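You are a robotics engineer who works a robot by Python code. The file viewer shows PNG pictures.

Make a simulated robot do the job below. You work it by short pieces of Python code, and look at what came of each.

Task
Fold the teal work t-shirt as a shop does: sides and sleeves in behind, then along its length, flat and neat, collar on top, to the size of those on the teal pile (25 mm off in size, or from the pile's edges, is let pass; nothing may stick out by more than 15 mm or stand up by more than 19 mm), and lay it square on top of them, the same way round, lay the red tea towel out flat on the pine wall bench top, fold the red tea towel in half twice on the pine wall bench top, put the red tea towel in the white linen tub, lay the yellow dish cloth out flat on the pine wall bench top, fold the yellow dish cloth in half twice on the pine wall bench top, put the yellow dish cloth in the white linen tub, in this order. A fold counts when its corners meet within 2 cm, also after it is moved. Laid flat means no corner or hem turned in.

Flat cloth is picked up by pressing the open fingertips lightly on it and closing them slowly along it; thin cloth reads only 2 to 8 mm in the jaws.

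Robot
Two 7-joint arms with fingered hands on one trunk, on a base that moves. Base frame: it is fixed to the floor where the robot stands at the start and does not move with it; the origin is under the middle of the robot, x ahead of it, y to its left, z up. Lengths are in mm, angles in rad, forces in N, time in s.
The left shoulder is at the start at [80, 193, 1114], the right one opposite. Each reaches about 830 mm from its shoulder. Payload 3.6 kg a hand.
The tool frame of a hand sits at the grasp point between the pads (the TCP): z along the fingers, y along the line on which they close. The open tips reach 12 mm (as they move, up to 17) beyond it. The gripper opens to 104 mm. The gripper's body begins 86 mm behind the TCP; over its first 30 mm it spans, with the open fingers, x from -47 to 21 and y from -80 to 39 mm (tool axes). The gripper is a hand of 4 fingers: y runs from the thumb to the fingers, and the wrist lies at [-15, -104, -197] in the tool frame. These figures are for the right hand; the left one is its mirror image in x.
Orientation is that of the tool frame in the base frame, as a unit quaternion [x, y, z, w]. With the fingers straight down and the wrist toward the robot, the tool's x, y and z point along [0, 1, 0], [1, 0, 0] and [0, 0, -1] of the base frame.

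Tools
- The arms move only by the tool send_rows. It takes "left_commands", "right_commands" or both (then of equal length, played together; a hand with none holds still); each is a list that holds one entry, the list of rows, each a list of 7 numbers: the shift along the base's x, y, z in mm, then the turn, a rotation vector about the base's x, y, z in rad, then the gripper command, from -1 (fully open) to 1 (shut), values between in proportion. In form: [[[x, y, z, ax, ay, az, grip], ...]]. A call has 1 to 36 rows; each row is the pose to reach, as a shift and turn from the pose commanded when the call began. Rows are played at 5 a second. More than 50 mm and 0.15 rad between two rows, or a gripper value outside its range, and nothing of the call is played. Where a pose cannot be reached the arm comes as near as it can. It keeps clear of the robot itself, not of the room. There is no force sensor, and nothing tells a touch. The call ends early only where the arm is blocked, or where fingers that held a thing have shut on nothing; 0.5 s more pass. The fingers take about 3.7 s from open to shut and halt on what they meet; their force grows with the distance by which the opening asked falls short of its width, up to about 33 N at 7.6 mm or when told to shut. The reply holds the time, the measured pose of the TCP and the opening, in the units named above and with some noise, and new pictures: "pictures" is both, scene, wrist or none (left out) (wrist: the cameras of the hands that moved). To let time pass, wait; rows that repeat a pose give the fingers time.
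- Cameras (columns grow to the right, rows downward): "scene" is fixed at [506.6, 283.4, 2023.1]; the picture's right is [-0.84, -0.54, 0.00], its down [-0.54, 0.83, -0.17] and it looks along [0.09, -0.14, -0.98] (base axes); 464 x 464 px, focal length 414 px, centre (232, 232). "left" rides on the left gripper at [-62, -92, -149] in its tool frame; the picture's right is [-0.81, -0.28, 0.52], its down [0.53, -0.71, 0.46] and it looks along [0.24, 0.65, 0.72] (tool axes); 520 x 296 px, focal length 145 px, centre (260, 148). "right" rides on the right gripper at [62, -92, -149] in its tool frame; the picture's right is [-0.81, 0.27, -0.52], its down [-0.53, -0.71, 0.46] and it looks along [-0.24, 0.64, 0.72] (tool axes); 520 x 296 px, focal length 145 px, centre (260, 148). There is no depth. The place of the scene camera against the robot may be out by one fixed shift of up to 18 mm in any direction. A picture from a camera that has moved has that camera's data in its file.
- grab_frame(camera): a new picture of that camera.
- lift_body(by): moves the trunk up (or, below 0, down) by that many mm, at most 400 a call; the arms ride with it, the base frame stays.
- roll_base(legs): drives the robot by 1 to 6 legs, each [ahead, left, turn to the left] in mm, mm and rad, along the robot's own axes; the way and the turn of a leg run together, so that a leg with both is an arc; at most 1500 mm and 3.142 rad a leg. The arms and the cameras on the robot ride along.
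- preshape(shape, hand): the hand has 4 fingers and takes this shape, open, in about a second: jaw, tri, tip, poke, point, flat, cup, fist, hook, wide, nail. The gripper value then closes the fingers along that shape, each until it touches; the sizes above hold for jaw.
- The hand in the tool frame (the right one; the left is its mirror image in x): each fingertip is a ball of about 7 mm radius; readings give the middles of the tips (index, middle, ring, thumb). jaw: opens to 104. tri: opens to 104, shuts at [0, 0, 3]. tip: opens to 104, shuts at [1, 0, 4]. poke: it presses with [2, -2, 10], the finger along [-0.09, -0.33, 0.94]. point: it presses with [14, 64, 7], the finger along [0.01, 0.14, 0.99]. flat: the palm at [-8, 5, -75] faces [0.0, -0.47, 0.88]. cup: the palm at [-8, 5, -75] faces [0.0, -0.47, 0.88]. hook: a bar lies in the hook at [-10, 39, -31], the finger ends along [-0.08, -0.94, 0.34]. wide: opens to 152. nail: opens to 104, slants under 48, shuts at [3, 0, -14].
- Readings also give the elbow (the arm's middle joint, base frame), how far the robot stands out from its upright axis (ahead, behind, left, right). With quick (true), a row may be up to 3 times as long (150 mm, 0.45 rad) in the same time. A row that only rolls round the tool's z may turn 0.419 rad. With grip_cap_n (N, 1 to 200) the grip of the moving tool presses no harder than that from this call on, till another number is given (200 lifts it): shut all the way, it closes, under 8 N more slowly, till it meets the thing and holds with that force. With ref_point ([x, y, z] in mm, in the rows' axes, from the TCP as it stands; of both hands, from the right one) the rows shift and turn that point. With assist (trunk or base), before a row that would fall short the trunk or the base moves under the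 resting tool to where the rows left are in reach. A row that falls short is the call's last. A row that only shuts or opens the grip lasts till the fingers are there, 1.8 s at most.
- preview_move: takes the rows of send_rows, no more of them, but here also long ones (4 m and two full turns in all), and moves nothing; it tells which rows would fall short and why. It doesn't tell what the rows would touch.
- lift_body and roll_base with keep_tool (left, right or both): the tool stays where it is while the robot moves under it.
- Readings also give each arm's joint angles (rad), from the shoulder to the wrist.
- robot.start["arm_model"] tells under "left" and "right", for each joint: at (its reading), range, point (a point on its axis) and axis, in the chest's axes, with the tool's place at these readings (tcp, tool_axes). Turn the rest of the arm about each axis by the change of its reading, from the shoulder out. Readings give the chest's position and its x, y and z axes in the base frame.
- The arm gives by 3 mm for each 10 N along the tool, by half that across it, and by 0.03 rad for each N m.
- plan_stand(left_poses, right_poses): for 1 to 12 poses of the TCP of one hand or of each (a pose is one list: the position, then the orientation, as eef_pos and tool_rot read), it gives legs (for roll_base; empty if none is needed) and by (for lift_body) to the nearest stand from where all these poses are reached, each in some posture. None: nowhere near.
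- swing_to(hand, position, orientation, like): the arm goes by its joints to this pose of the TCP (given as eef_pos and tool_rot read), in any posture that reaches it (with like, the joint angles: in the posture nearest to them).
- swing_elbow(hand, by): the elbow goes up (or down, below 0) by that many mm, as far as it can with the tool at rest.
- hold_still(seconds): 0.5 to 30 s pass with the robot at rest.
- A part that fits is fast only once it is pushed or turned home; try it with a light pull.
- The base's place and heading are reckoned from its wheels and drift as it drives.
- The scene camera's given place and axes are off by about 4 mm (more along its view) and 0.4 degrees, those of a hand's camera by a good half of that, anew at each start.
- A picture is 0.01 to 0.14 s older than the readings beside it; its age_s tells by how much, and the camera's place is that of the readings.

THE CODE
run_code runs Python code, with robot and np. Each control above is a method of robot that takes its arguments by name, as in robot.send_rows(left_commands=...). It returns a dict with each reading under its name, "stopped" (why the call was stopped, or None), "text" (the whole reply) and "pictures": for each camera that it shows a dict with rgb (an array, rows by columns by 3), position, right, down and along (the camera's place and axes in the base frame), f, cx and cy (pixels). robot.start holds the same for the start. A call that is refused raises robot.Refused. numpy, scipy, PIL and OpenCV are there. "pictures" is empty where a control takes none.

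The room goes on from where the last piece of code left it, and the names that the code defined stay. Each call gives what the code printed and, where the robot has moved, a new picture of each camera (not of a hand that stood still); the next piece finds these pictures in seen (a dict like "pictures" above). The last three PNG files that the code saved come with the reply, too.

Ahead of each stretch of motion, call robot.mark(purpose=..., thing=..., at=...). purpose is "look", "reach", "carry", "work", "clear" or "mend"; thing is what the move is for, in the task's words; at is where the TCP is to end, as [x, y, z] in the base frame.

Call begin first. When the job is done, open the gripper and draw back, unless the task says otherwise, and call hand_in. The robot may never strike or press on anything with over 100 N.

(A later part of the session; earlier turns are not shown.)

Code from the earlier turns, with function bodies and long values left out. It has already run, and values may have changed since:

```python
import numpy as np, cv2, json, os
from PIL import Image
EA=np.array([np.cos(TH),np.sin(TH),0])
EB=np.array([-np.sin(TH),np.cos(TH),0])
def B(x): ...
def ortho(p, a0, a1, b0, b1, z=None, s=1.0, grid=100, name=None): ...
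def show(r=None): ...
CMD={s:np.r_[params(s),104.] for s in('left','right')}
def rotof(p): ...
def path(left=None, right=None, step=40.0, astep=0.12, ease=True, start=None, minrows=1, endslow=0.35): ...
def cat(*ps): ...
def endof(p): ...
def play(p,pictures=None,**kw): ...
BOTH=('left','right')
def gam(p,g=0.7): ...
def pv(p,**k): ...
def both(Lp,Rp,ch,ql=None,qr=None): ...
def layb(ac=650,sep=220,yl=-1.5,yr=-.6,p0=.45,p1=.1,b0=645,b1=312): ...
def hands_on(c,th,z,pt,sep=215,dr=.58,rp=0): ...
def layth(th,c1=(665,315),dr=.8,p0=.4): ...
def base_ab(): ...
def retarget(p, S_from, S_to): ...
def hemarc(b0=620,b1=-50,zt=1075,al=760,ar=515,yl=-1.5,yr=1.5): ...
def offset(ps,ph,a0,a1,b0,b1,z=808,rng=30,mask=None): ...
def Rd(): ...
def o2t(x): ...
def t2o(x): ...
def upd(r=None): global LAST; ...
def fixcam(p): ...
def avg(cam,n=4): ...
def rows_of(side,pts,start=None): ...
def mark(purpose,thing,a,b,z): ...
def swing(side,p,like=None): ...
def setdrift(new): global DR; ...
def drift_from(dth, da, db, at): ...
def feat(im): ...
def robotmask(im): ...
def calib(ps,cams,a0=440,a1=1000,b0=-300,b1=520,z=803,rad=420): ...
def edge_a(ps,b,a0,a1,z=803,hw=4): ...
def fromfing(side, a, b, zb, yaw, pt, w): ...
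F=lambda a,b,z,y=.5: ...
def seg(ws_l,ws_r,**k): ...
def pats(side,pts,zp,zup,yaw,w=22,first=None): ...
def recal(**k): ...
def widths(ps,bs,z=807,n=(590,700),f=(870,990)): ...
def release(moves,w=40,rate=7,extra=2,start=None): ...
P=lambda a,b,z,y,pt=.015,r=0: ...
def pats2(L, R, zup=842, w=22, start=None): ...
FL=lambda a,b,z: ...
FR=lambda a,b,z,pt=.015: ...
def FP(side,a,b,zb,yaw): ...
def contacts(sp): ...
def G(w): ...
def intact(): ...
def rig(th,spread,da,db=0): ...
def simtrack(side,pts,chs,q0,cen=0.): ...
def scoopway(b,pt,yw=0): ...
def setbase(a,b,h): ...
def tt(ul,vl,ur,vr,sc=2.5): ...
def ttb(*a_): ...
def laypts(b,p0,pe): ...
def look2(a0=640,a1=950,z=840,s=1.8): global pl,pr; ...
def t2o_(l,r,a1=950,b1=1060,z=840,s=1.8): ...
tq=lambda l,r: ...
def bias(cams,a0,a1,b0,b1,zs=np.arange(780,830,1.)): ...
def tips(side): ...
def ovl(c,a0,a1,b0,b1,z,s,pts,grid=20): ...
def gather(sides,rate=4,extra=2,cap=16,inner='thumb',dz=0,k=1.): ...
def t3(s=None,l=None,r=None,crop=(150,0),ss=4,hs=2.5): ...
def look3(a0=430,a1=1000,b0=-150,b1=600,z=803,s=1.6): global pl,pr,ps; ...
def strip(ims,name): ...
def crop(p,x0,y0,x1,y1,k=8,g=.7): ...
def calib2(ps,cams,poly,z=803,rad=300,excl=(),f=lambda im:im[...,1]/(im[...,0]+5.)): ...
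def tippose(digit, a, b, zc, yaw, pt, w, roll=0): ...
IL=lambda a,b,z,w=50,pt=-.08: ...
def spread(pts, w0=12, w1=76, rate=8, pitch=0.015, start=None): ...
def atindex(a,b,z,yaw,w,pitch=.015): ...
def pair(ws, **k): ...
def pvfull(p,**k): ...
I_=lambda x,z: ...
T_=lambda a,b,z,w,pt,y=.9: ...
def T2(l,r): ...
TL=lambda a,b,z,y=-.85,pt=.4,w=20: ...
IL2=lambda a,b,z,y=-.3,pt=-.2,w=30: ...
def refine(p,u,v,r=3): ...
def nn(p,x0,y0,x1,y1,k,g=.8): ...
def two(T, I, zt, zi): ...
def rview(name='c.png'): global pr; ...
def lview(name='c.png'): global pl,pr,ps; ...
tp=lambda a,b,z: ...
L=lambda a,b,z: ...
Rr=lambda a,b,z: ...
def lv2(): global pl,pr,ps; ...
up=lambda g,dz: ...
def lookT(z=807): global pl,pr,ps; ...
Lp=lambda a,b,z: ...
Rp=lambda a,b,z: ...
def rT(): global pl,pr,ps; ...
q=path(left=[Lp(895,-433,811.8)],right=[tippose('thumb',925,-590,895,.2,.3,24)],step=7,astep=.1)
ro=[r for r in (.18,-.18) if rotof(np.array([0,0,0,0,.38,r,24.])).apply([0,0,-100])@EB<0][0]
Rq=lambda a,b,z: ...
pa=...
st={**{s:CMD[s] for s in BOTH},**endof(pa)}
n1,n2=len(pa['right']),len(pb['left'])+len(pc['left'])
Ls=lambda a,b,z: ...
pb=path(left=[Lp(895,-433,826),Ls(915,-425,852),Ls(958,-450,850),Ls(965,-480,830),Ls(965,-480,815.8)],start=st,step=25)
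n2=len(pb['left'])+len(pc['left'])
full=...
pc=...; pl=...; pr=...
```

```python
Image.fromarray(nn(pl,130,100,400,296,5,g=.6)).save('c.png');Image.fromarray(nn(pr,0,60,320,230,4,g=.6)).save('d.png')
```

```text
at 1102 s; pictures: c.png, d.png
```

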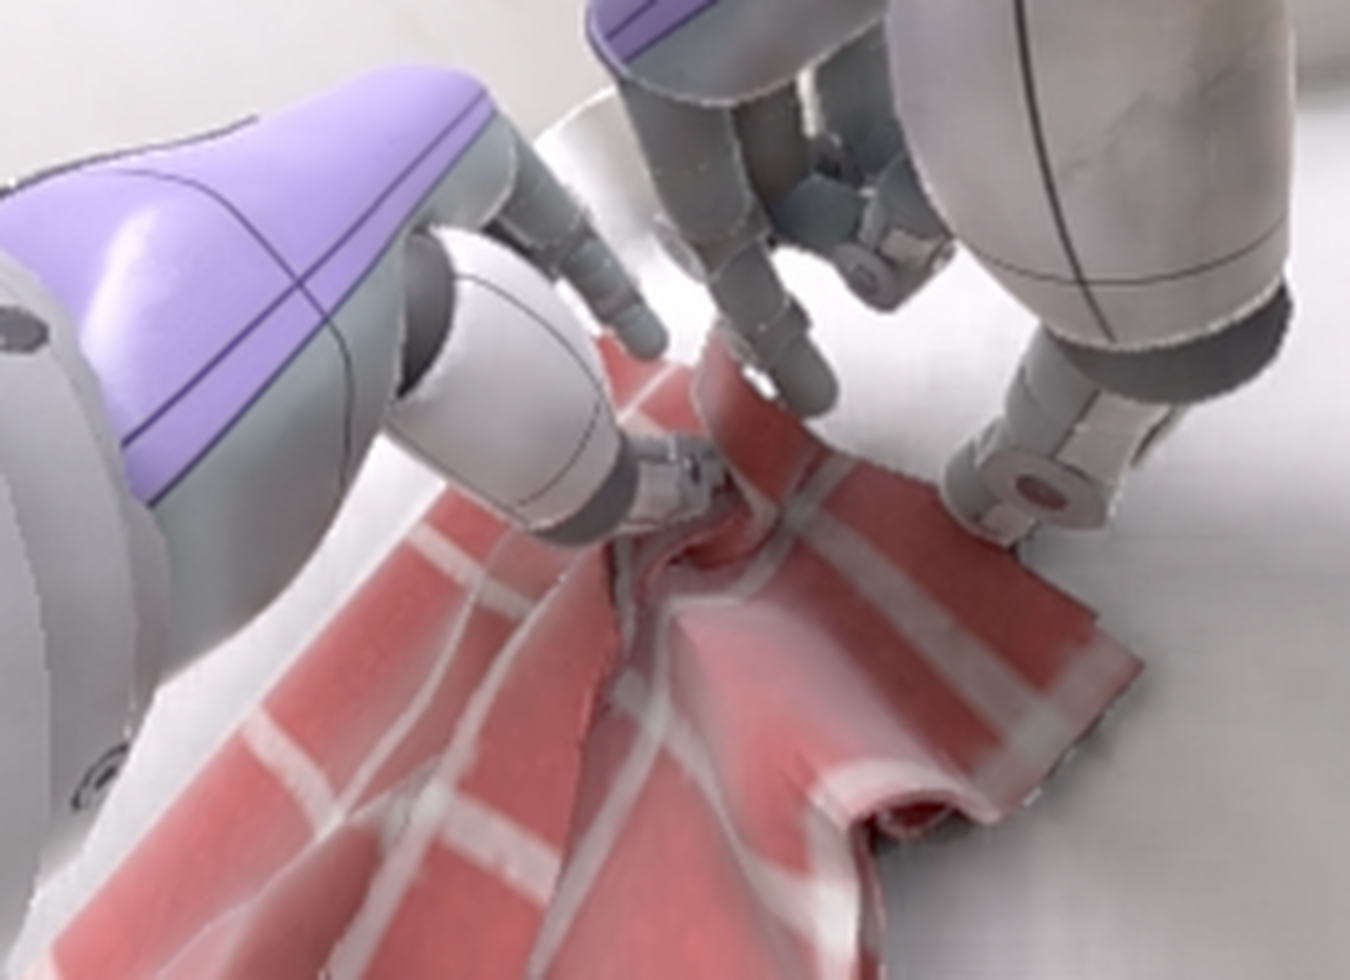

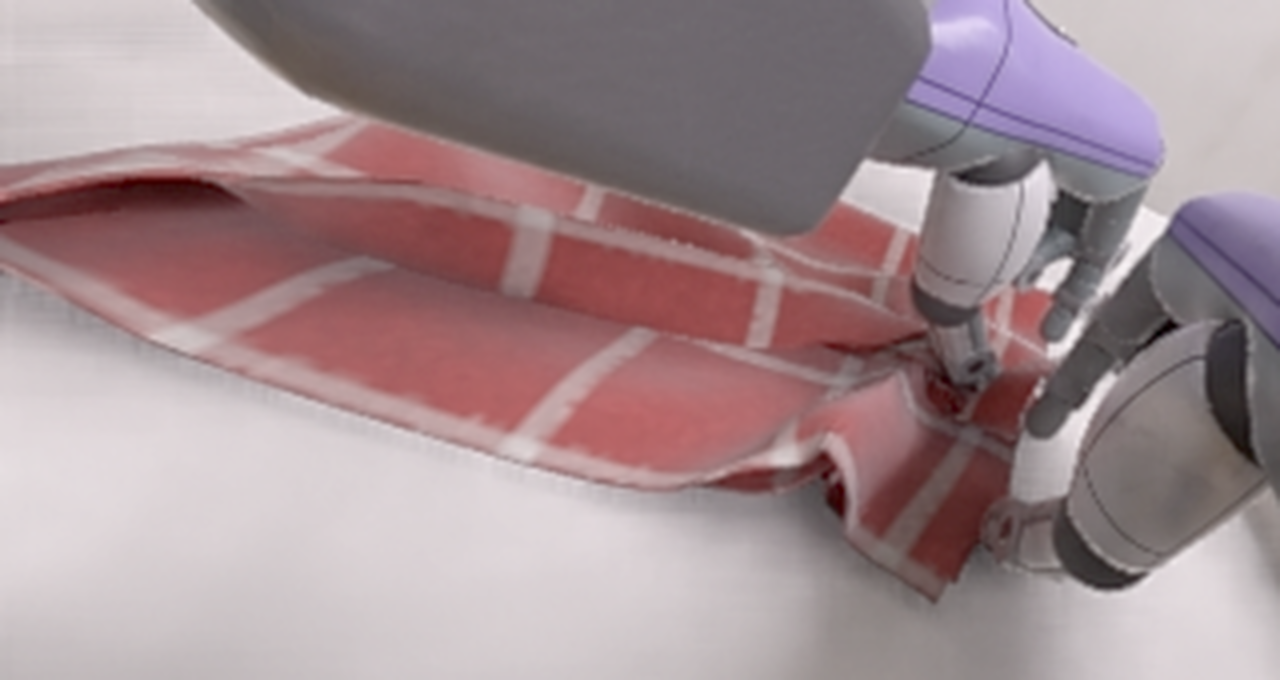

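```python
pc=path(left=[Ls(994,-488,815.8)],step=5);pu=path(left=[Ls(992,-487,835),Ls(965,-470,875)],start=endof(pc),step=18)
for x in (pc,pu): x['left'][:,6]=24
print(pv(cat(pc,pu)))
if 'every row' in pv(cat(pc,pu)):
    mark('mend','red tea towel',*Ls(965,-470,875)[:3]);play(cat(pc,pu));show();print(tips('left'),tips('right'))
    pr=avg('right',12);pl=avg('left',12);ps=avg('scene',8)
    Image.fromarray(nn(pl,130,100,400,296,5,g=.6)).save('c.png');Image.fromarray(nn(pr,0,60,320,230,4,g=.6)).save('d.png')
    ortho(gam(ps,.8),850,1130,-580,-220,z=809,s=3,grid=20,name='o.png')
```

```text
10 rows: every row is in reach
left abz [ 975.2 -482.2  886.6] w 22.9 y [0.58, -0.67, 0.47] z [0.31, -0.35, -0.88] q [2.08, 0.11, -2.03, 1.06, 0.74, -0.06, 1.08] elb [ 680.2 -140.9 1122. ]
right abz [ 929.7 -497.7  823.5] w 24.4 y [0.9, -0.23, 0.38] z [0.4, 0.08, -0.91] q [1.86, 0.74, -1.84, 1.75, 0.13, -1.04, 1.93] elb [ 605.5 -724.9 1076. ]
base ab [ 292.5 -340.6] head -0.003 chest [ 348.9 -341.1 1151.6] travel [-375.0, 161.0] t 1105.1 stopped None
[[986.4, -495.8, 890.9], [964.6, -470.5, 875.1]] [[948.1, -502.0, 826.4], [912.6, -492.6, 813.0]]
at 1105 s; pictures: scene, left, c.png, d.png, o.png
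```

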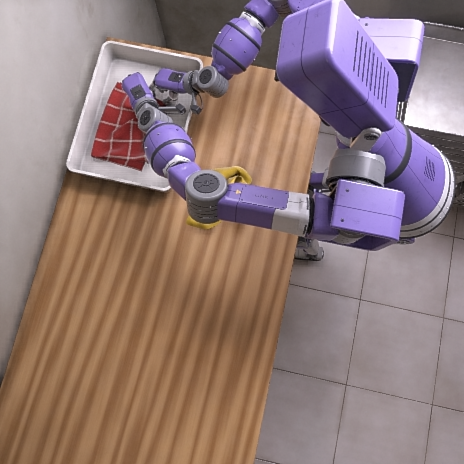

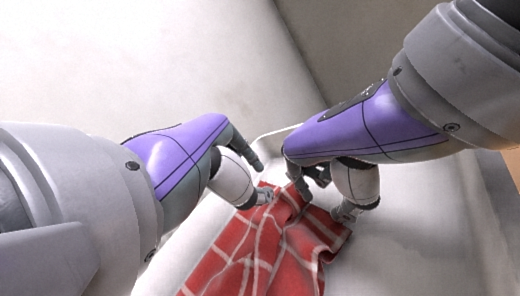

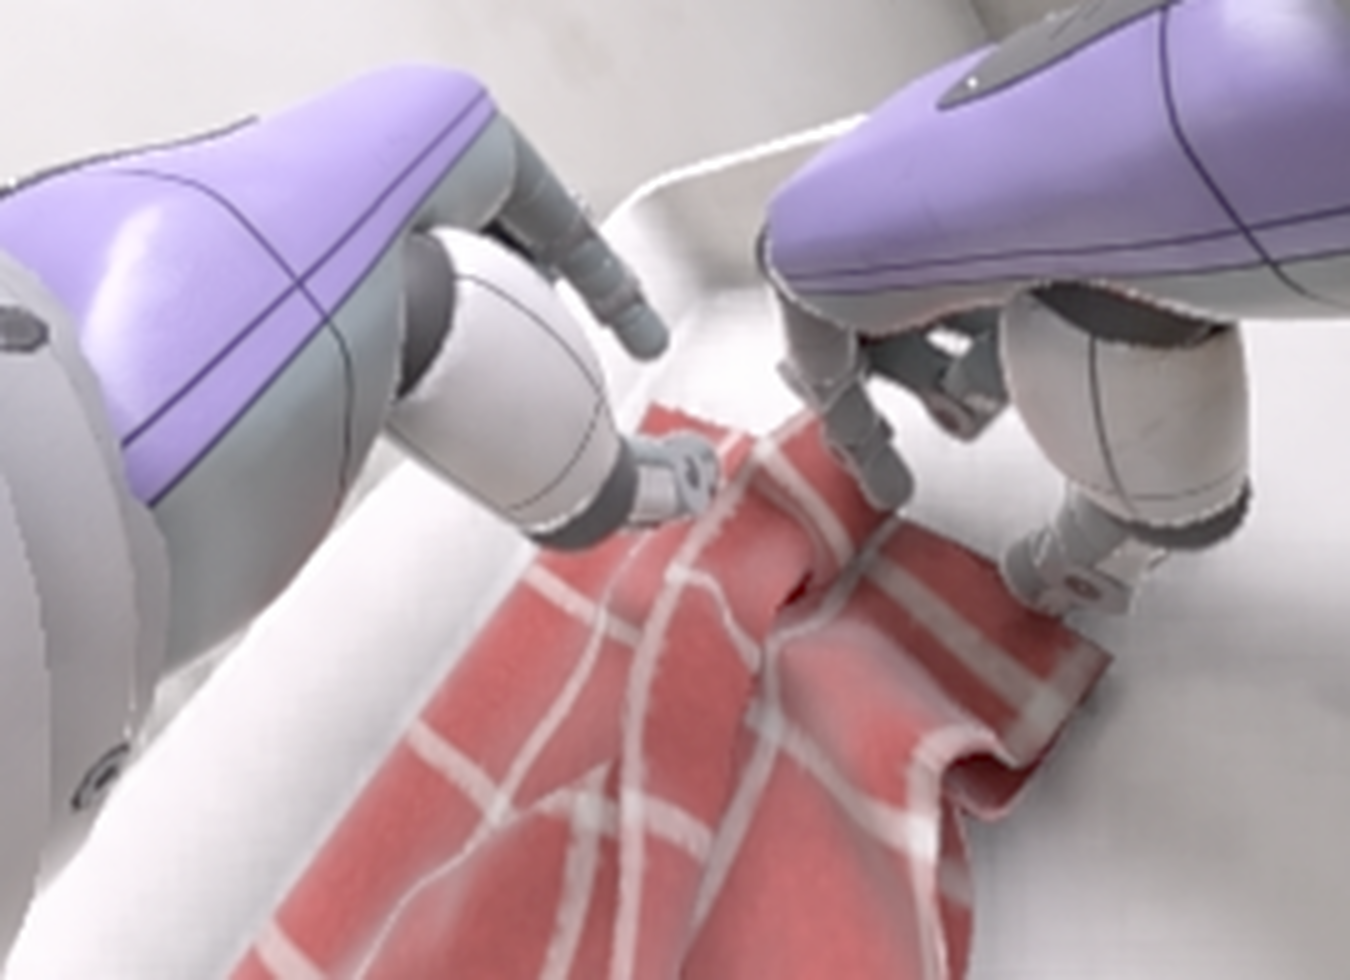

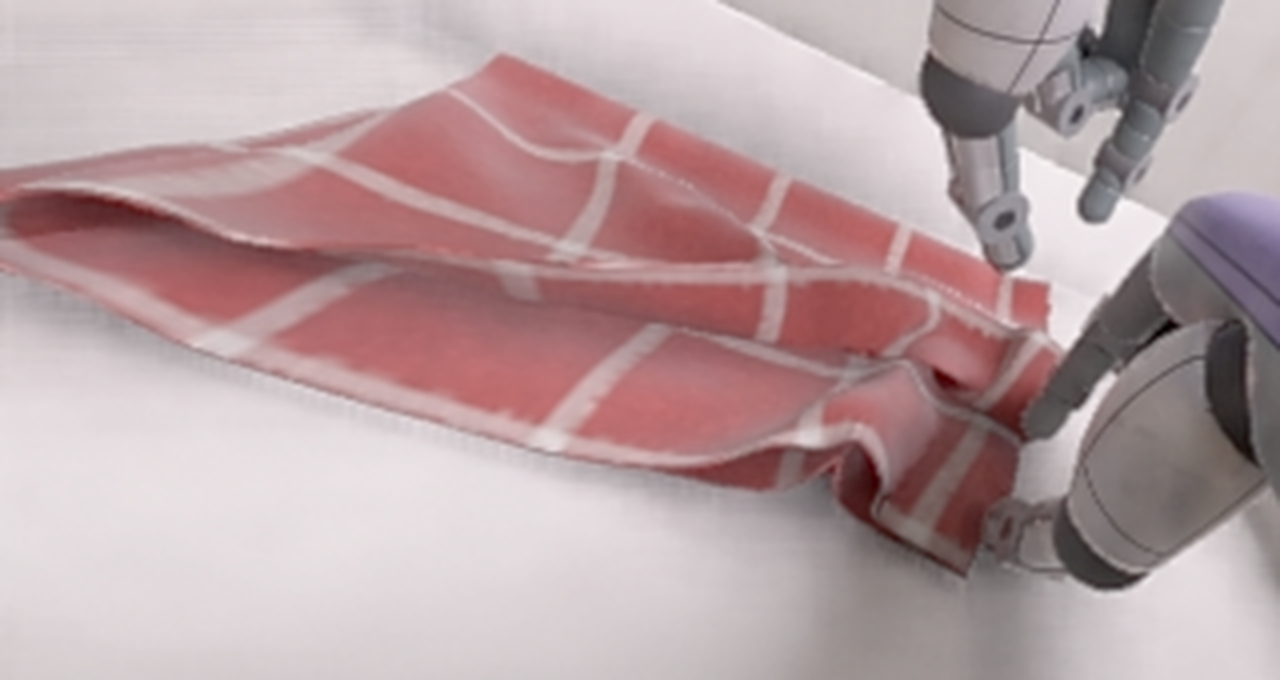

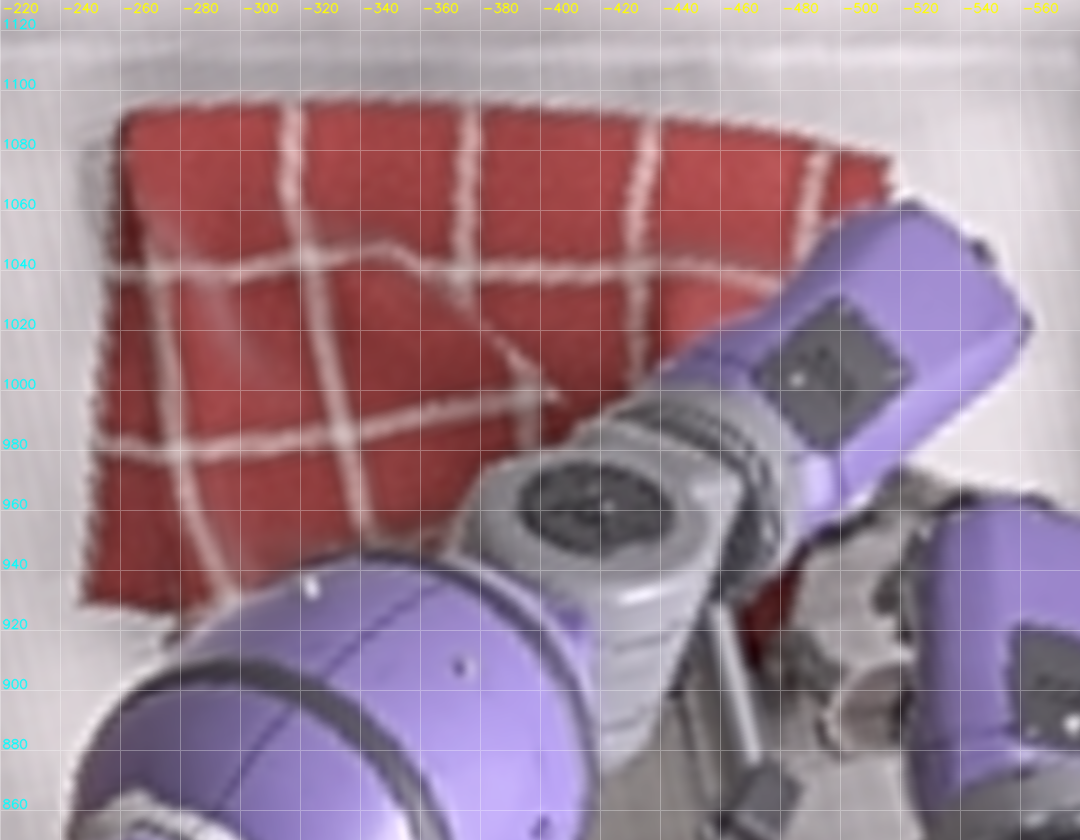

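```python
p=path(left=[(945,-400,895,-.95,.3,0,24),Lp(925,-368,865)],step=30);p['left'][:,6]=24
print(pv(p))
if 'every row' in pv(p):
    mark('mend','red tea towel',*Lp(925,-368,865)[:3]);play(p);show()
    pr=avg('right',12);pl=avg('left',12);ps=avg('scene',8)
    strip([ortho(gam(pr,.7),865,1060,-550,-380,z=809,s=4.2,grid=10),ortho(gam(pl,.7),865,1060,-550,-380,z=809,s=4.2,grid=10)],'c.png')
    Image.fromarray(nn(pl,130,100,400,296,5,g=.6)).save('d.png')
    ortho(gam(ps,.7),850,1130,-580,-220,z=809,s=3,grid=20,name='o.png');print(B(pl['position']),B(pr['position']))
```

```text
6 rows: every row is in reach
left abz [ 934.6 -383.7  873.4] w 22.9 y [0.52, -0.8, 0.3] z [0.16, -0.25, -0.96] q [2.33, 0.23, -2.43, 1.28, 0.62, 0.2, 1.36] elb [ 671.9  -97.4 1193. ]
right abz [ 929.5 -497.9  824.3] w 21.3 y [0.9, -0.23, 0.38] z [0.4, 0.08, -0.91] q [1.86, 0.74, -1.84, 1.75, 0.13, -1.04, 1.93] elb [ 605.5 -724.9 1077. ]
base ab [ 292.5 -340.6] head -0.003 chest [ 348.5 -341.1 1152.5] travel [-375.0, 161.0] t 1106.7 stopped None
[ 810.2 -306.5  987.9] [ 797.1 -430.5  935.5]
at 1107 s; pictures: scene, right, left, c.png, d.png, o.png
```

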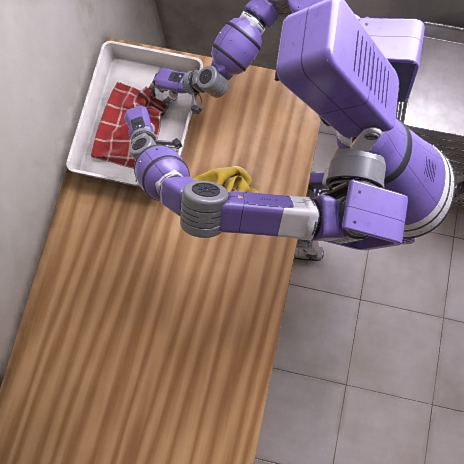

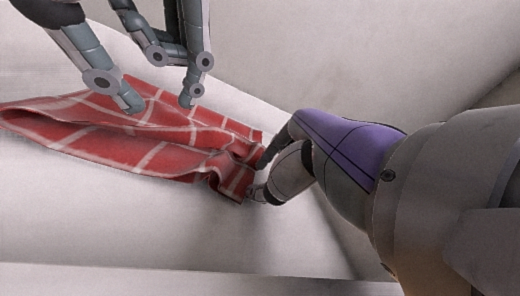

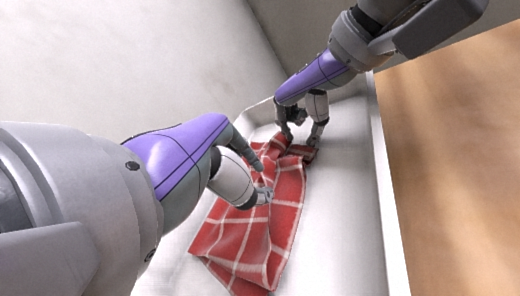

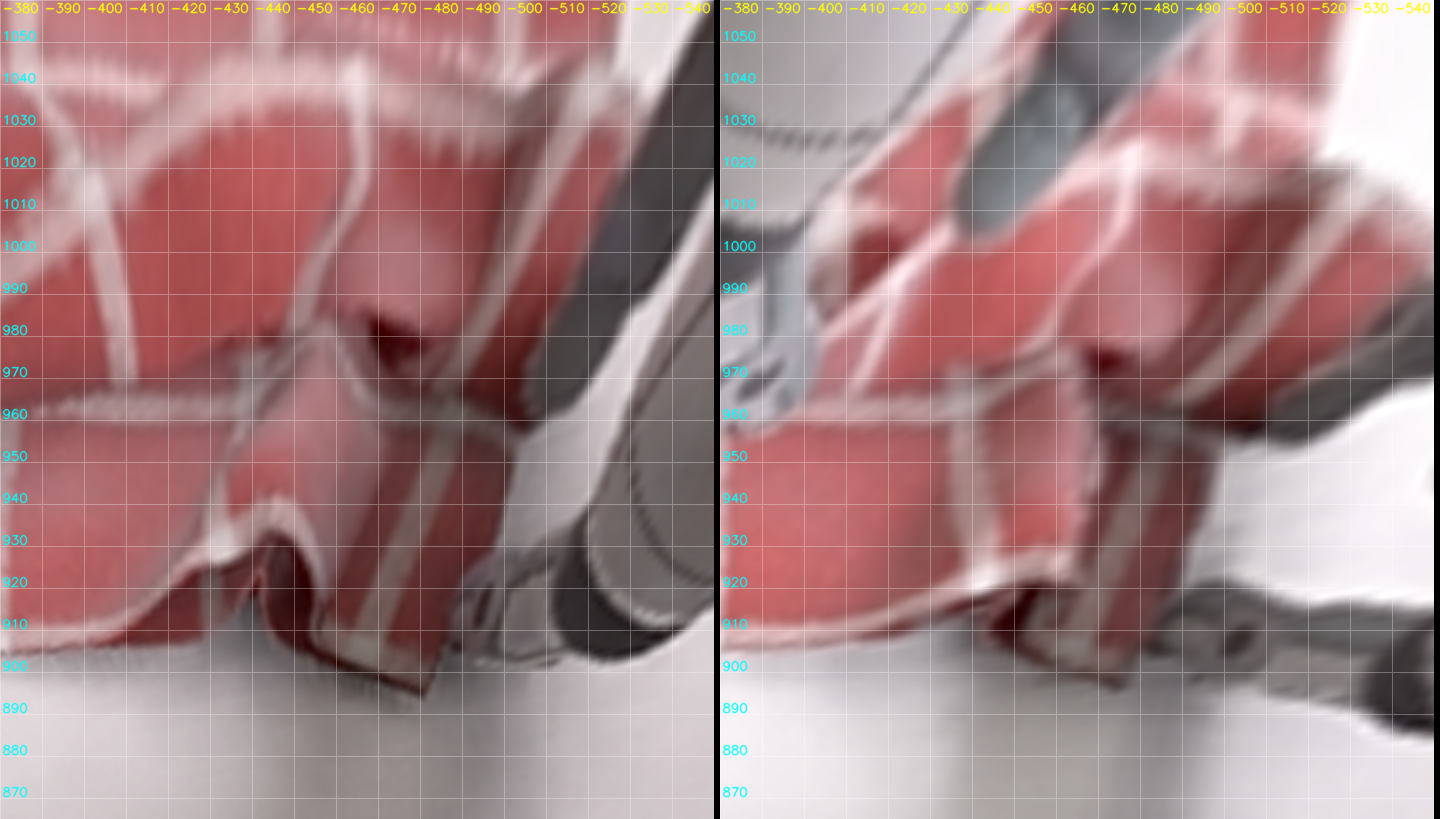

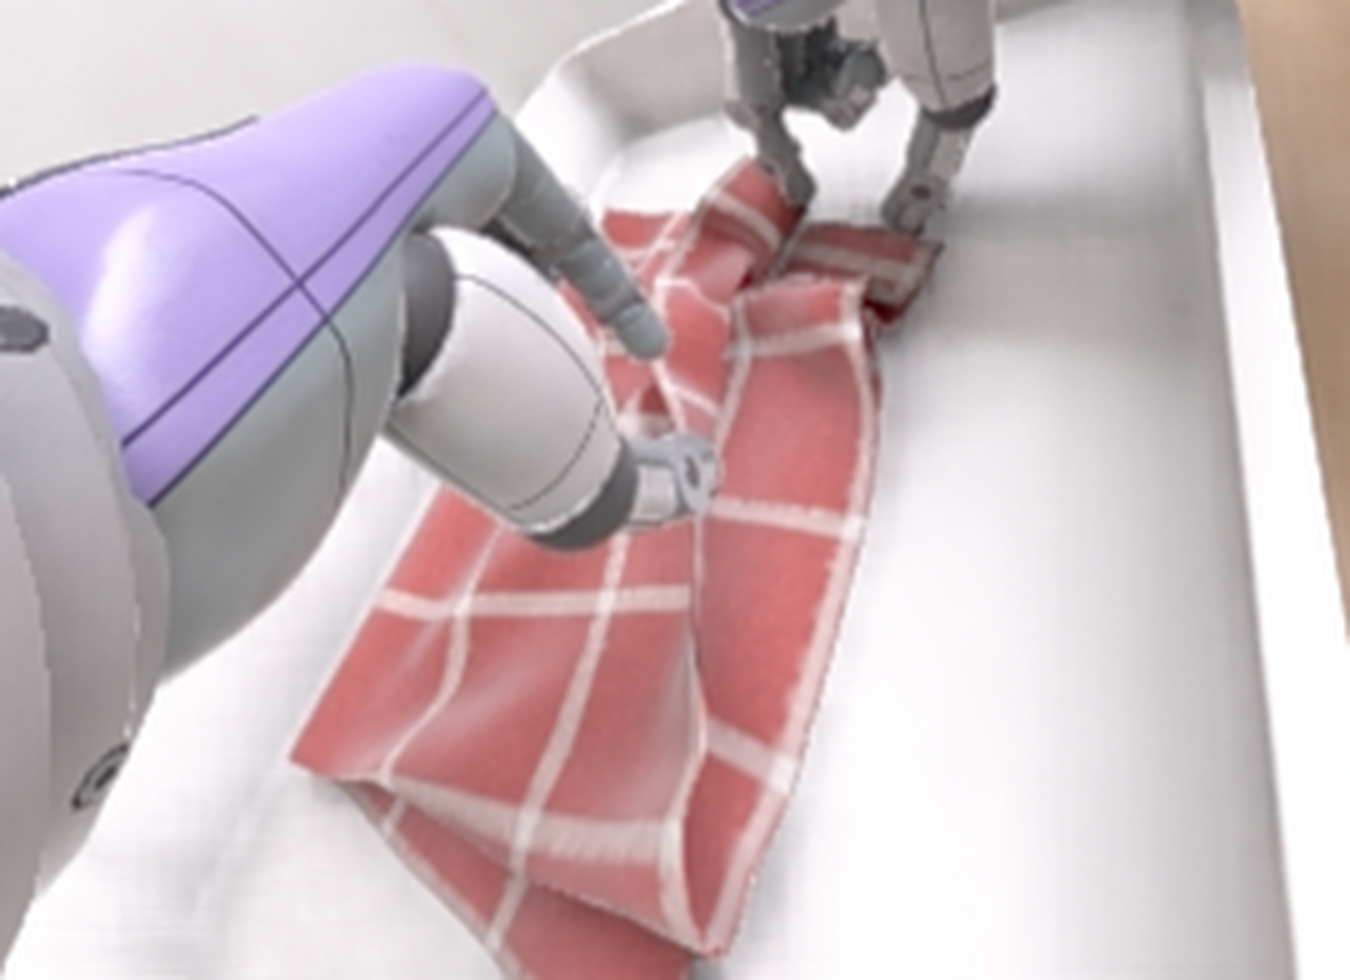

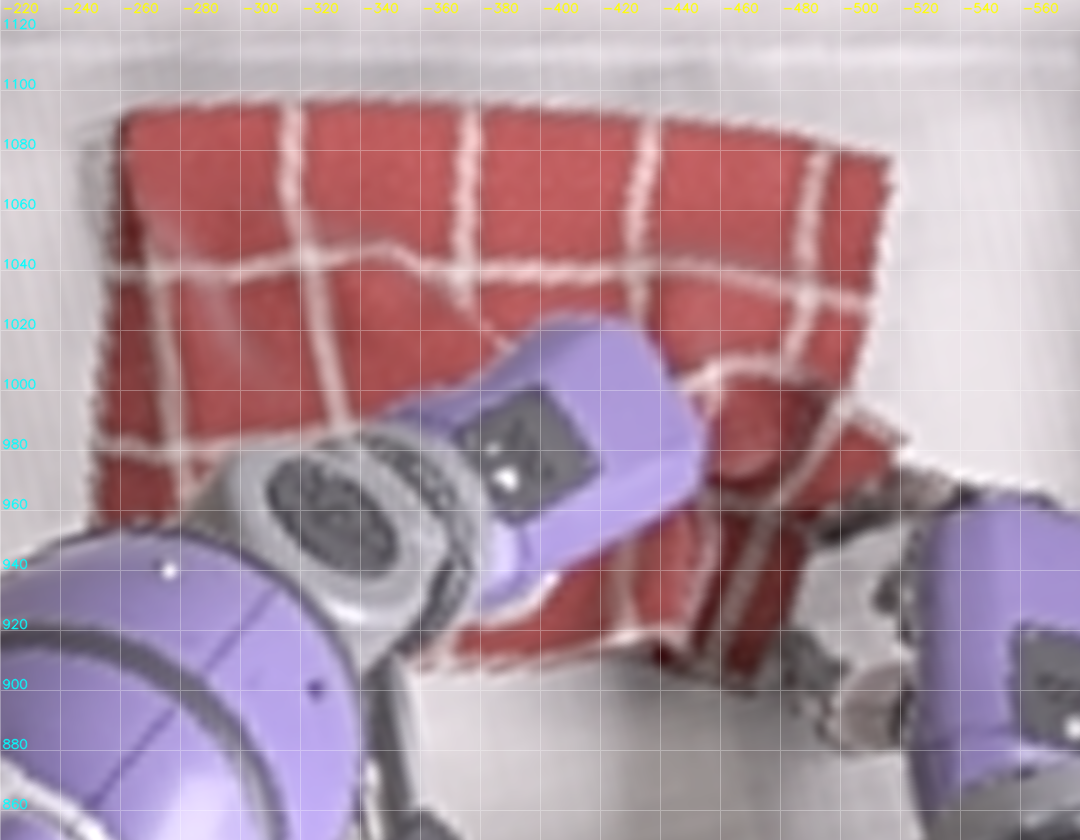

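```python
Rq=lambda a,b,z: tippose('thumb',a,b,z,-.2,.42,24,roll=ro*.5)
p=path(left=[Lp(926,-368,835),Lp(926,-368,822),Lp(926,-368,814)],right=[tippose('thumb',912,-494,828,-.25,.38,24,roll=ro),Rq(905,-476,830),Rq(905,-471.5,822)],step=18)
p1=path(left=[Lp(926,-368,814)],right=[Rq(905,-471,811.8)],start=endof(p),step=6)
q=path(left=[Lp(926,-368,814)],right=[Rq(902,-494,811.8)],start=endof(p1),step=6)
u=path(left=[Lp(926,-368,814),Lp(926,-368,814)],right=[Rq(901,-494,828),Rq(915,-535,885)],start=endof(q),step=25)
full=cat(p,p1,q,u)
for s in BOTH: full[s][:,6]=24
print(pv(full))
def tv():
    global pl,pr,ps
    pr=avg('right',12);pl=avg('left',12);ps=avg('scene',8)
    strip([ortho(gam(pr,.7),865,1060,-560,-380,z=809,s=4.2,grid=10),ortho(gam(pl,.7),865,1060,-560,-380,z=809,s=4.2,grid=10)],'c.png')
    strip([nn(pl,200,90,350,240,4,g=.6),nn(pr,90,100,290,270,4,g=.6)],'d.png')
    ortho(gam(ps,.7),850,1130,-580,-220,z=809,s=3,grid=20,name='o.png');print(B(pl['position']),B(pr['position']))
if 'every row' in pv(full):
    mark('mend','red tea towel',*Rq(902,-494,811.8)[:3]);play(full);show();tv()
```

```text
22 rows: every row is in reach
left abz [ 936.5 -384.   825.7] w 20.8 y [0.52, -0.8, 0.3] z [0.16, -0.25, -0.96] q [2.19, 0.23, -2.37, 1.19, 0.59, 0.18, 1.29] elb [ 676.8  -98.6 1150. ]
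right abz [ 931.  -538.9  895.5] w 22.1 y [0.89, -0.18, 0.41] z [0.42, 0.01, -0.91] q [2.02, 0.87, -1.83, 1.87, 0.27, -1.07, 1.73] elb [ 586. -756. 1116.]
base ab [ 292.5 -340.6] head -0.003 chest [ 348.9 -341.2 1151.3] travel [-375.0, 161.0] t 1112.2 stopped None
[ 812.1 -307.1  940.2] [ 796.  -463.4  997.9]
at 1112 s; pictures: scene, right, left, c.png, d.png, o.png
```

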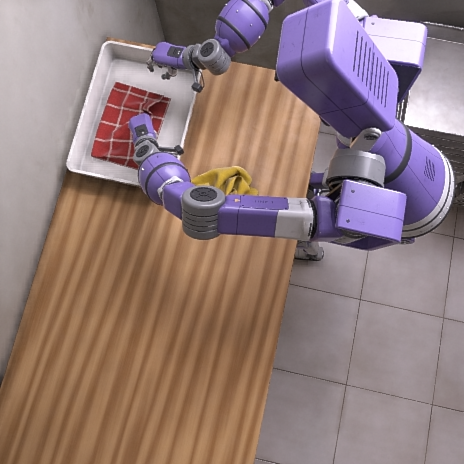

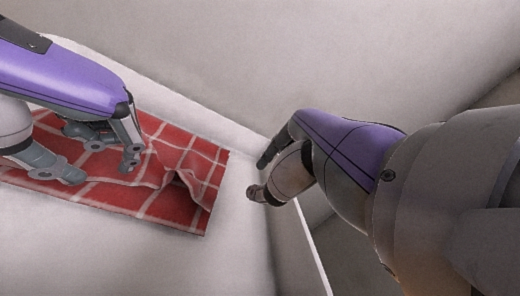

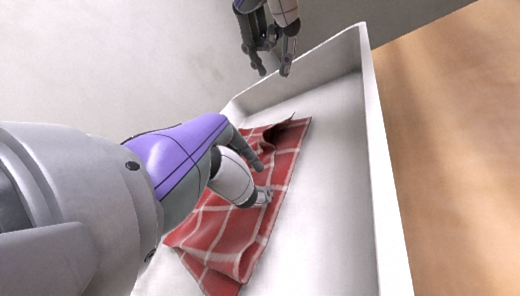

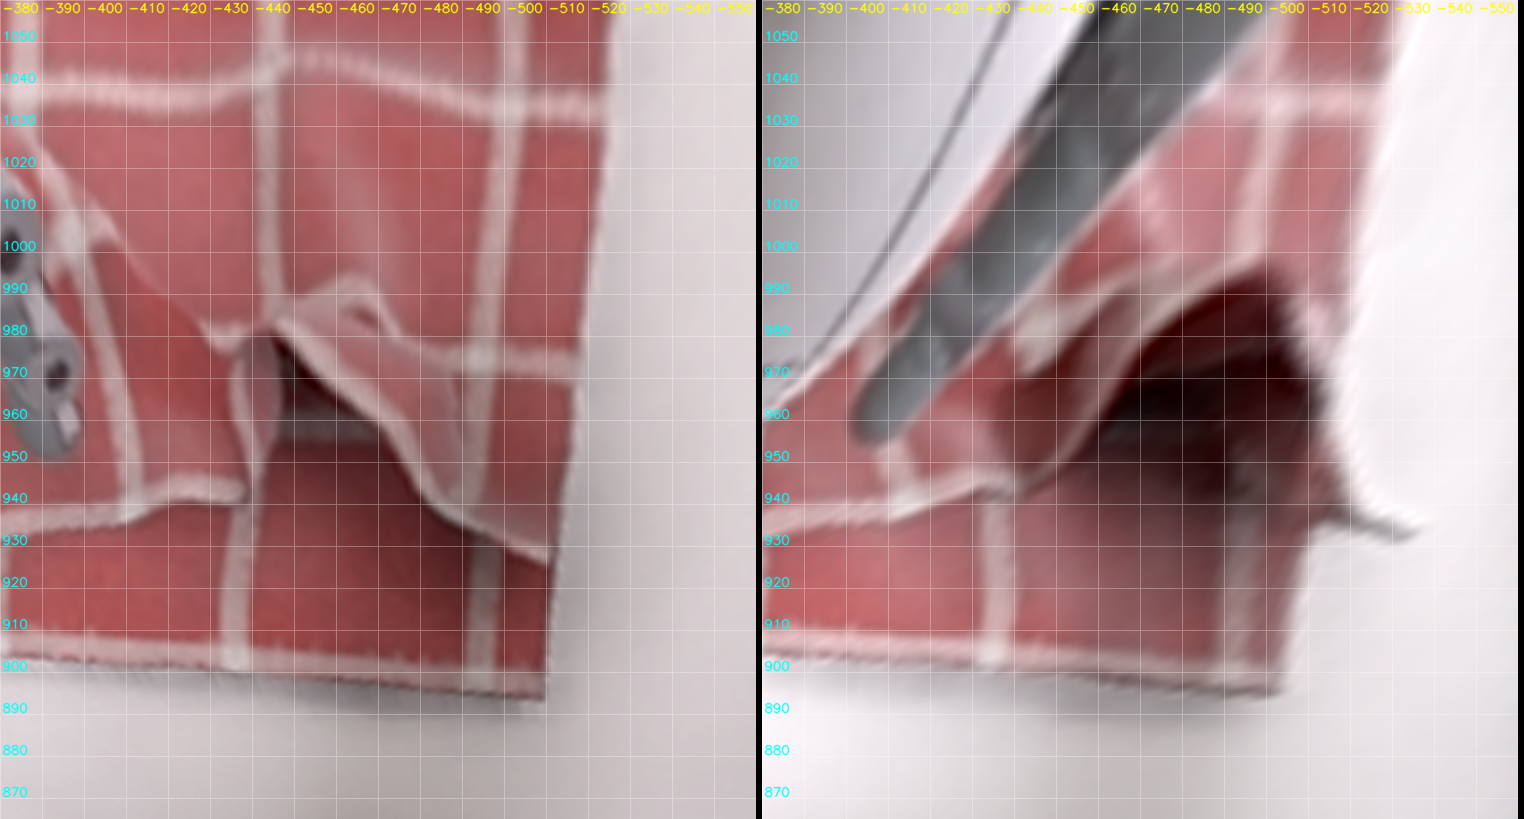

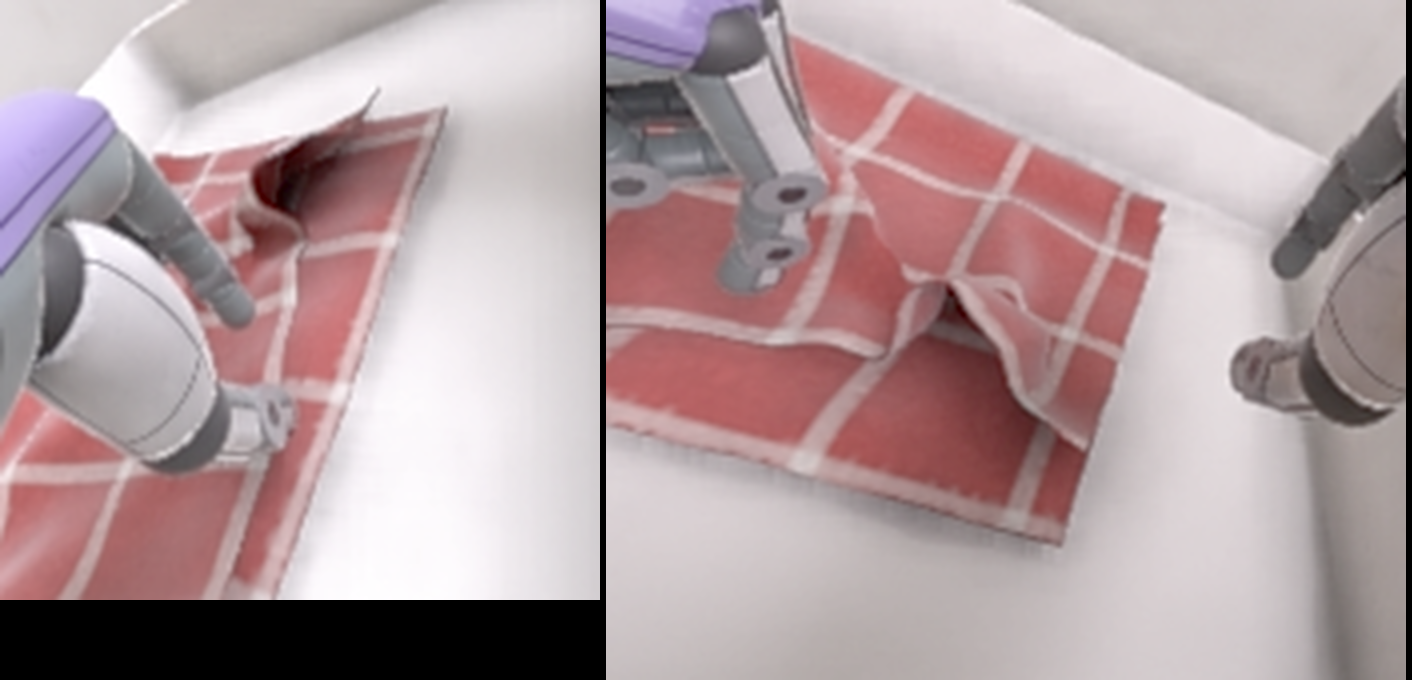

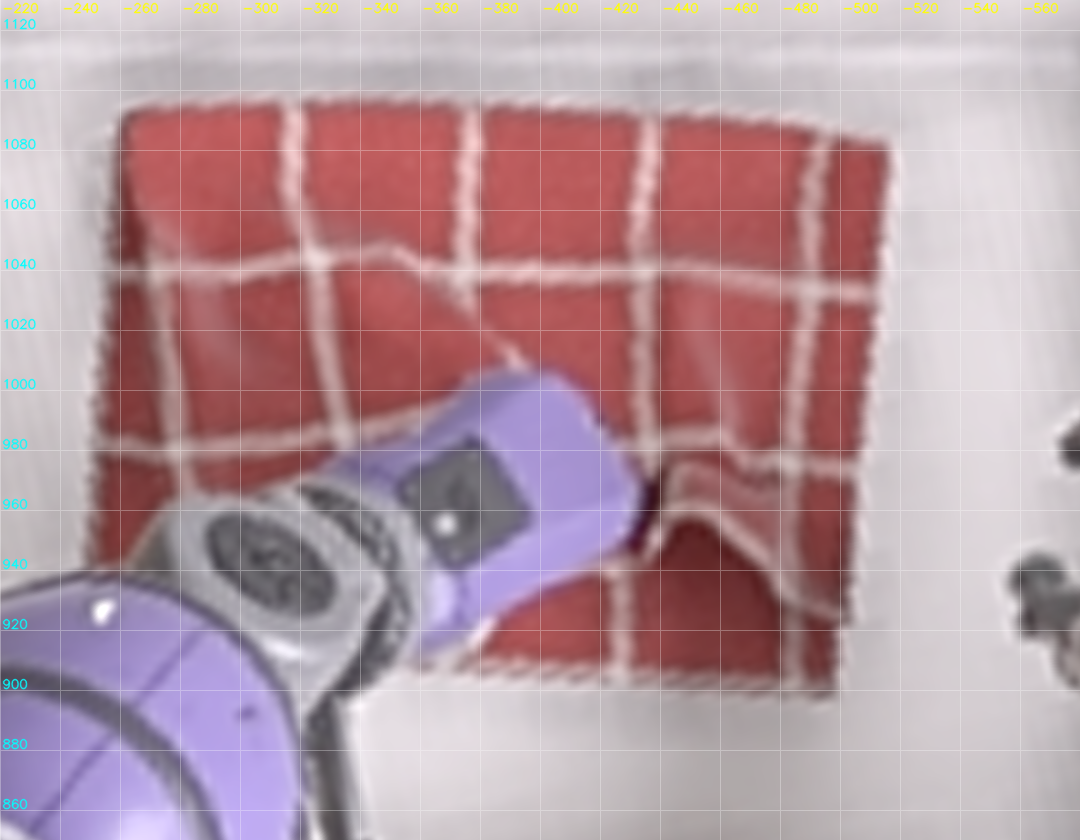

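```python
Rq=lambda a,b,z: tippose('thumb',a,b,z,-.1,.5,24,roll=ro*.5)
p=path(right=[Rq(931,-500,850),Rq(929,-499,834),Rq(924,-500,825),Rq(917.5,-501,818.5),Rq(917,-501,814)],step=12)
st={**{s:CMD[s] for s in BOTH},**endof(p)}
u=path(left=[Lp(922,-368,820),Lp(912,-362,845),Lp(925,-325,880)],step=22)
for x in (p,u):
    for s in x: x[s][:,6]=24
print(pv(p),pv(u))
if 'every row' in pv(p) and 'every row' in pv(u):
    mark('mend','red tea towel',*Rq(917,-501,814)[:3]);play(p);mark('mend','red tea towel',*Lp(925,-325,880)[:3]);play(u);show();print(tips('right'))
    pr=avg('right',12);pl=avg('left',12);ps=avg('scene',8)
    strip([ortho(gam(pr,.7),865,1060,-540,-240,z=809,s=2.7,grid=10),ortho(gam(pl,.7),865,1060,-540,-240,z=809,s=2.7,grid=10)],'c.png')
    strip([nn(pl,170,100,350,290,4,g=.6),nn(pr,40,60,290,230,3.5,g=.6)],'d.png')
    print(B(pl['position']),B(pr['position']))
```

```text
10 rows: every row is in reach 6 rows: every row is in reach
left abz [ 934.3 -340.5  888. ] w 20.8 y [0.52, -0.8, 0.3] z [0.16, -0.25, -0.96] q [2.4, 0.32, -2.47, 1.35, 0.6, 0.25, 1.36] elb [ 662.3  -66.9 1209. ]
right abz [ 933.4 -503.1  828. ] w 23.7 y [0.87, -0.09, 0.48] z [0.49, 0.04, -0.87] q [1.84, 0.77, -1.86, 1.77, -0.04, -1.0, 1.9] elb [ 598.4 -732.3 1072. ]
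base ab [ 292.5 -340.6] head -0.003 chest [ 349.1 -341.2 1151.2] travel [-375.0, 161.0] t 1116.4 stopped None
[[951.8, -505.0, 833.1], [919.0, -501.2, 816.5]]
[ 810.2 -263.5 1002.7] [ 784.  -440.   918.2]
at 1116 s; pictures: scene, right, left, c.png, d.png
```

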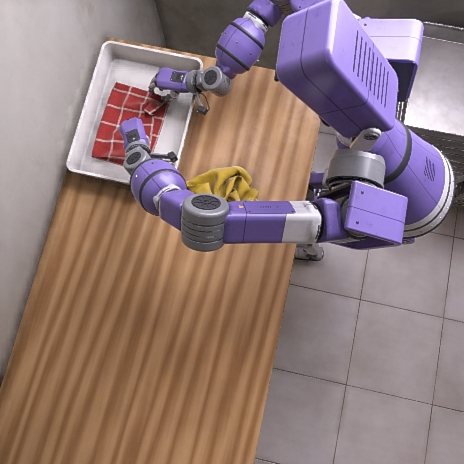

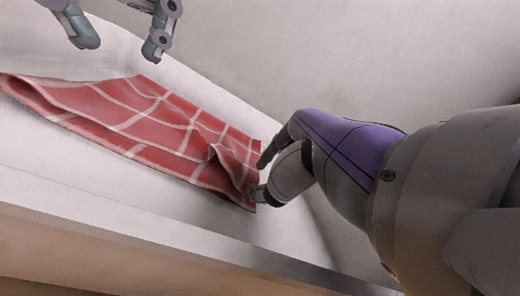

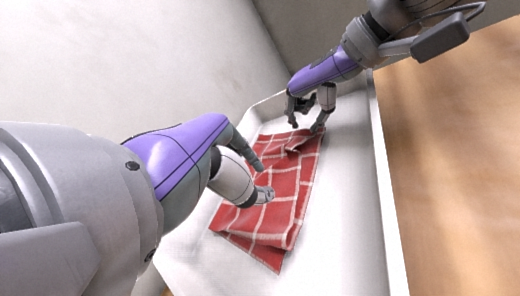

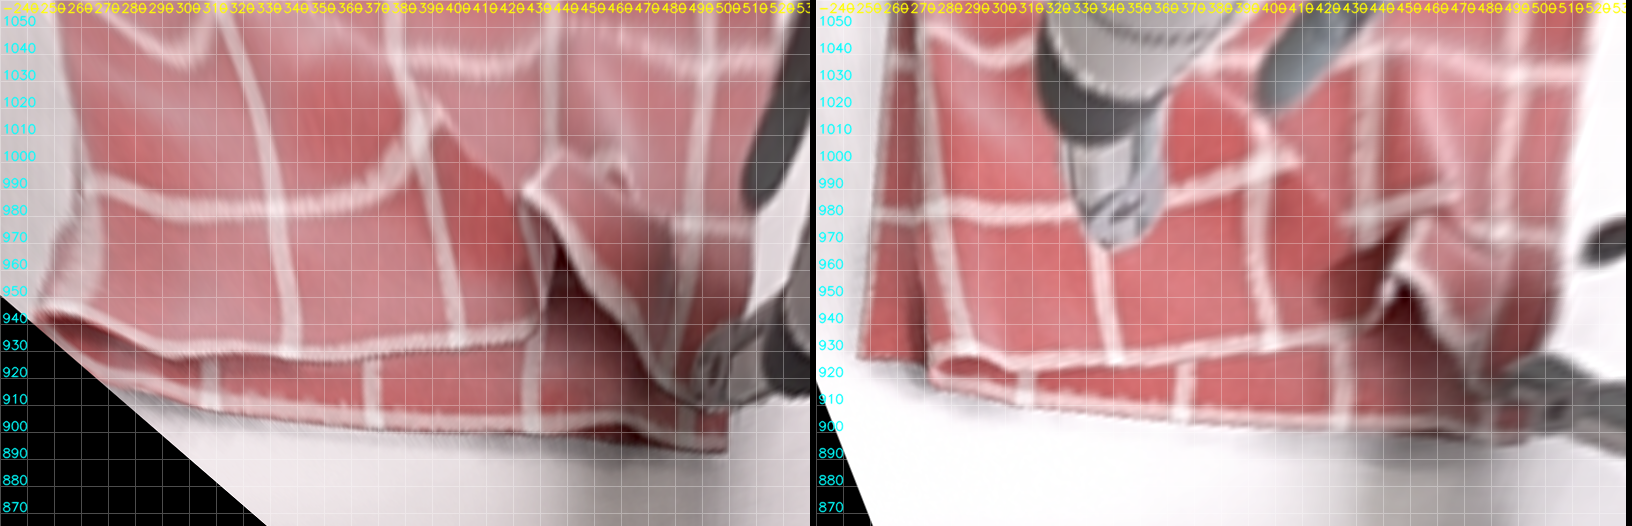

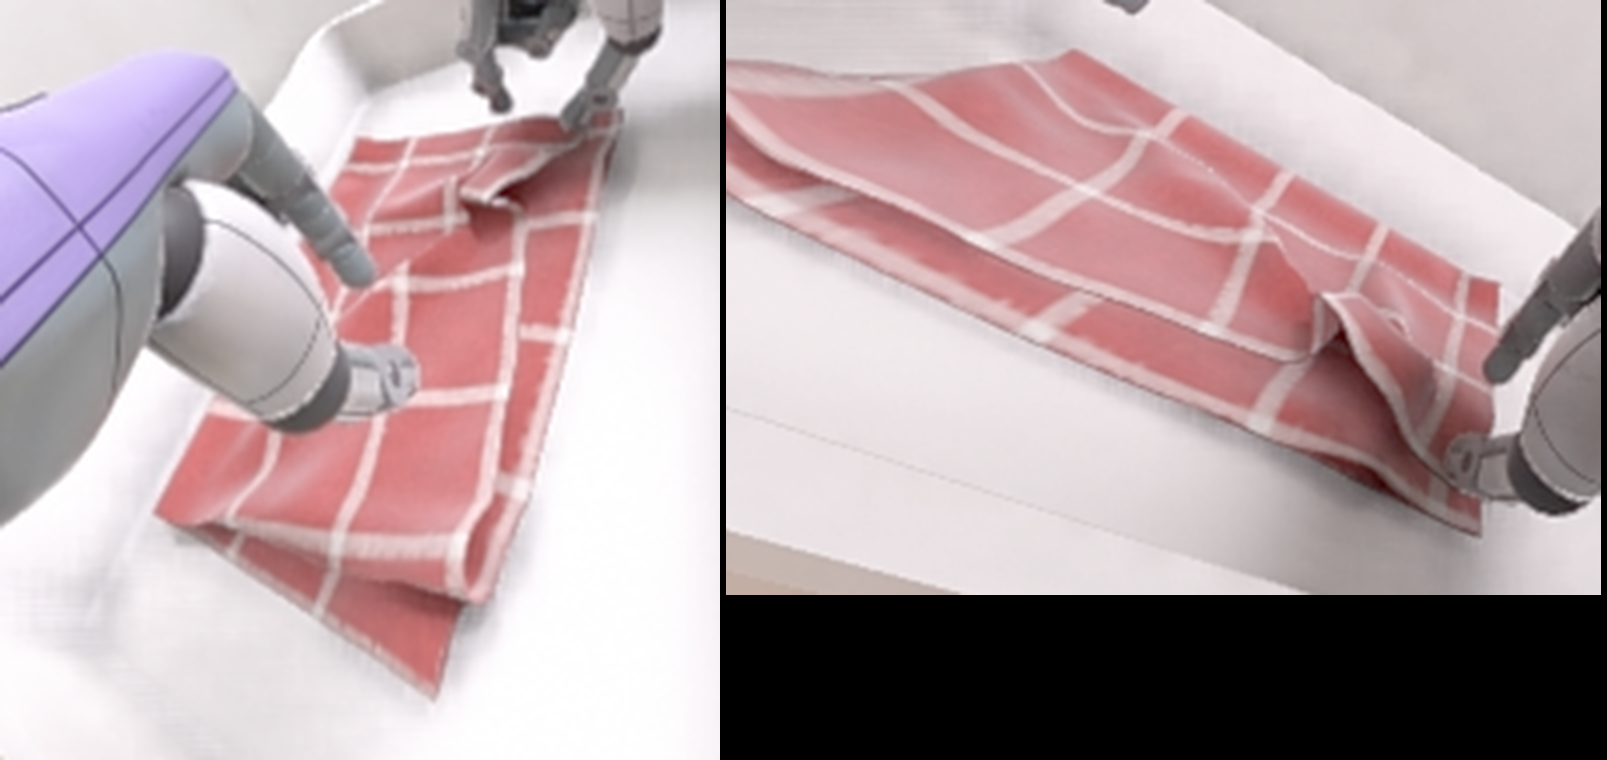

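```python
p=path(left=[Lp(932,-328,835),Lp(933,-328,823)],step=22)
p1=path(left=[Lp(933,-328,815.6)],start=endof(p),step=6)
q=path(left=[Lp(925,-287,815.6)],start=endof(p1),step=7)
full=cat(p,p1,q);full['left'][:,6]=24
print(pv(full))
def tv2():
    global pl,pr,ps
    pr=avg('right',12);pl=avg('left',12);ps=avg('scene',8)
    strip([ortho(gam(pr,.7),865,1060,-540,-240,z=809,s=2.7,grid=20),ortho(gam(pl,.7),865,1060,-540,-240,z=809,s=2.7,grid=20)],'c.png')
    strip([nn(pl,170,100,350,290,4,g=.6),nn(pr,40,60,290,230,3.5,g=.6)],'d.png')
    print(B(pl['position']),B(pr['position']))
if 'every row' in pv(full):
    mark('mend','red tea towel',*Lp(925,-287,815.6)[:3]);play(full);show();print(tips('left'));tv2()
```

```text
16 rows: every row is in reach
left abz [ 934.6 -303.7  825.8] w 20.3 y [0.52, -0.8, 0.3] z [0.16, -0.25, -0.96] q [2.22, 0.41, -2.41, 1.26, 0.55, 0.28, 1.24] elb [ 662.   -44.1 1156. ]
right abz [ 933.1 -502.7  828.3] w 24.2 y [0.87, -0.09, 0.48] z [0.49, 0.04, -0.87] q [1.84, 0.77, -1.86, 1.77, -0.04, -1.0, 1.9] elb [ 598.4 -732.3 1072. ]
base ab [ 292.5 -340.6] head -0.003 chest [ 348.7 -341.3 1151.2] travel [-375.0, 161.0] t 1120.1 stopped None
[[943.9, -319.1, 826.8], [925.5, -288.6, 818.0]]
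[ 810.2 -226.5  940.1] [ 783.7 -439.8  918.6]
at 1120 s; pictures: scene, left, c.png, d.png
```

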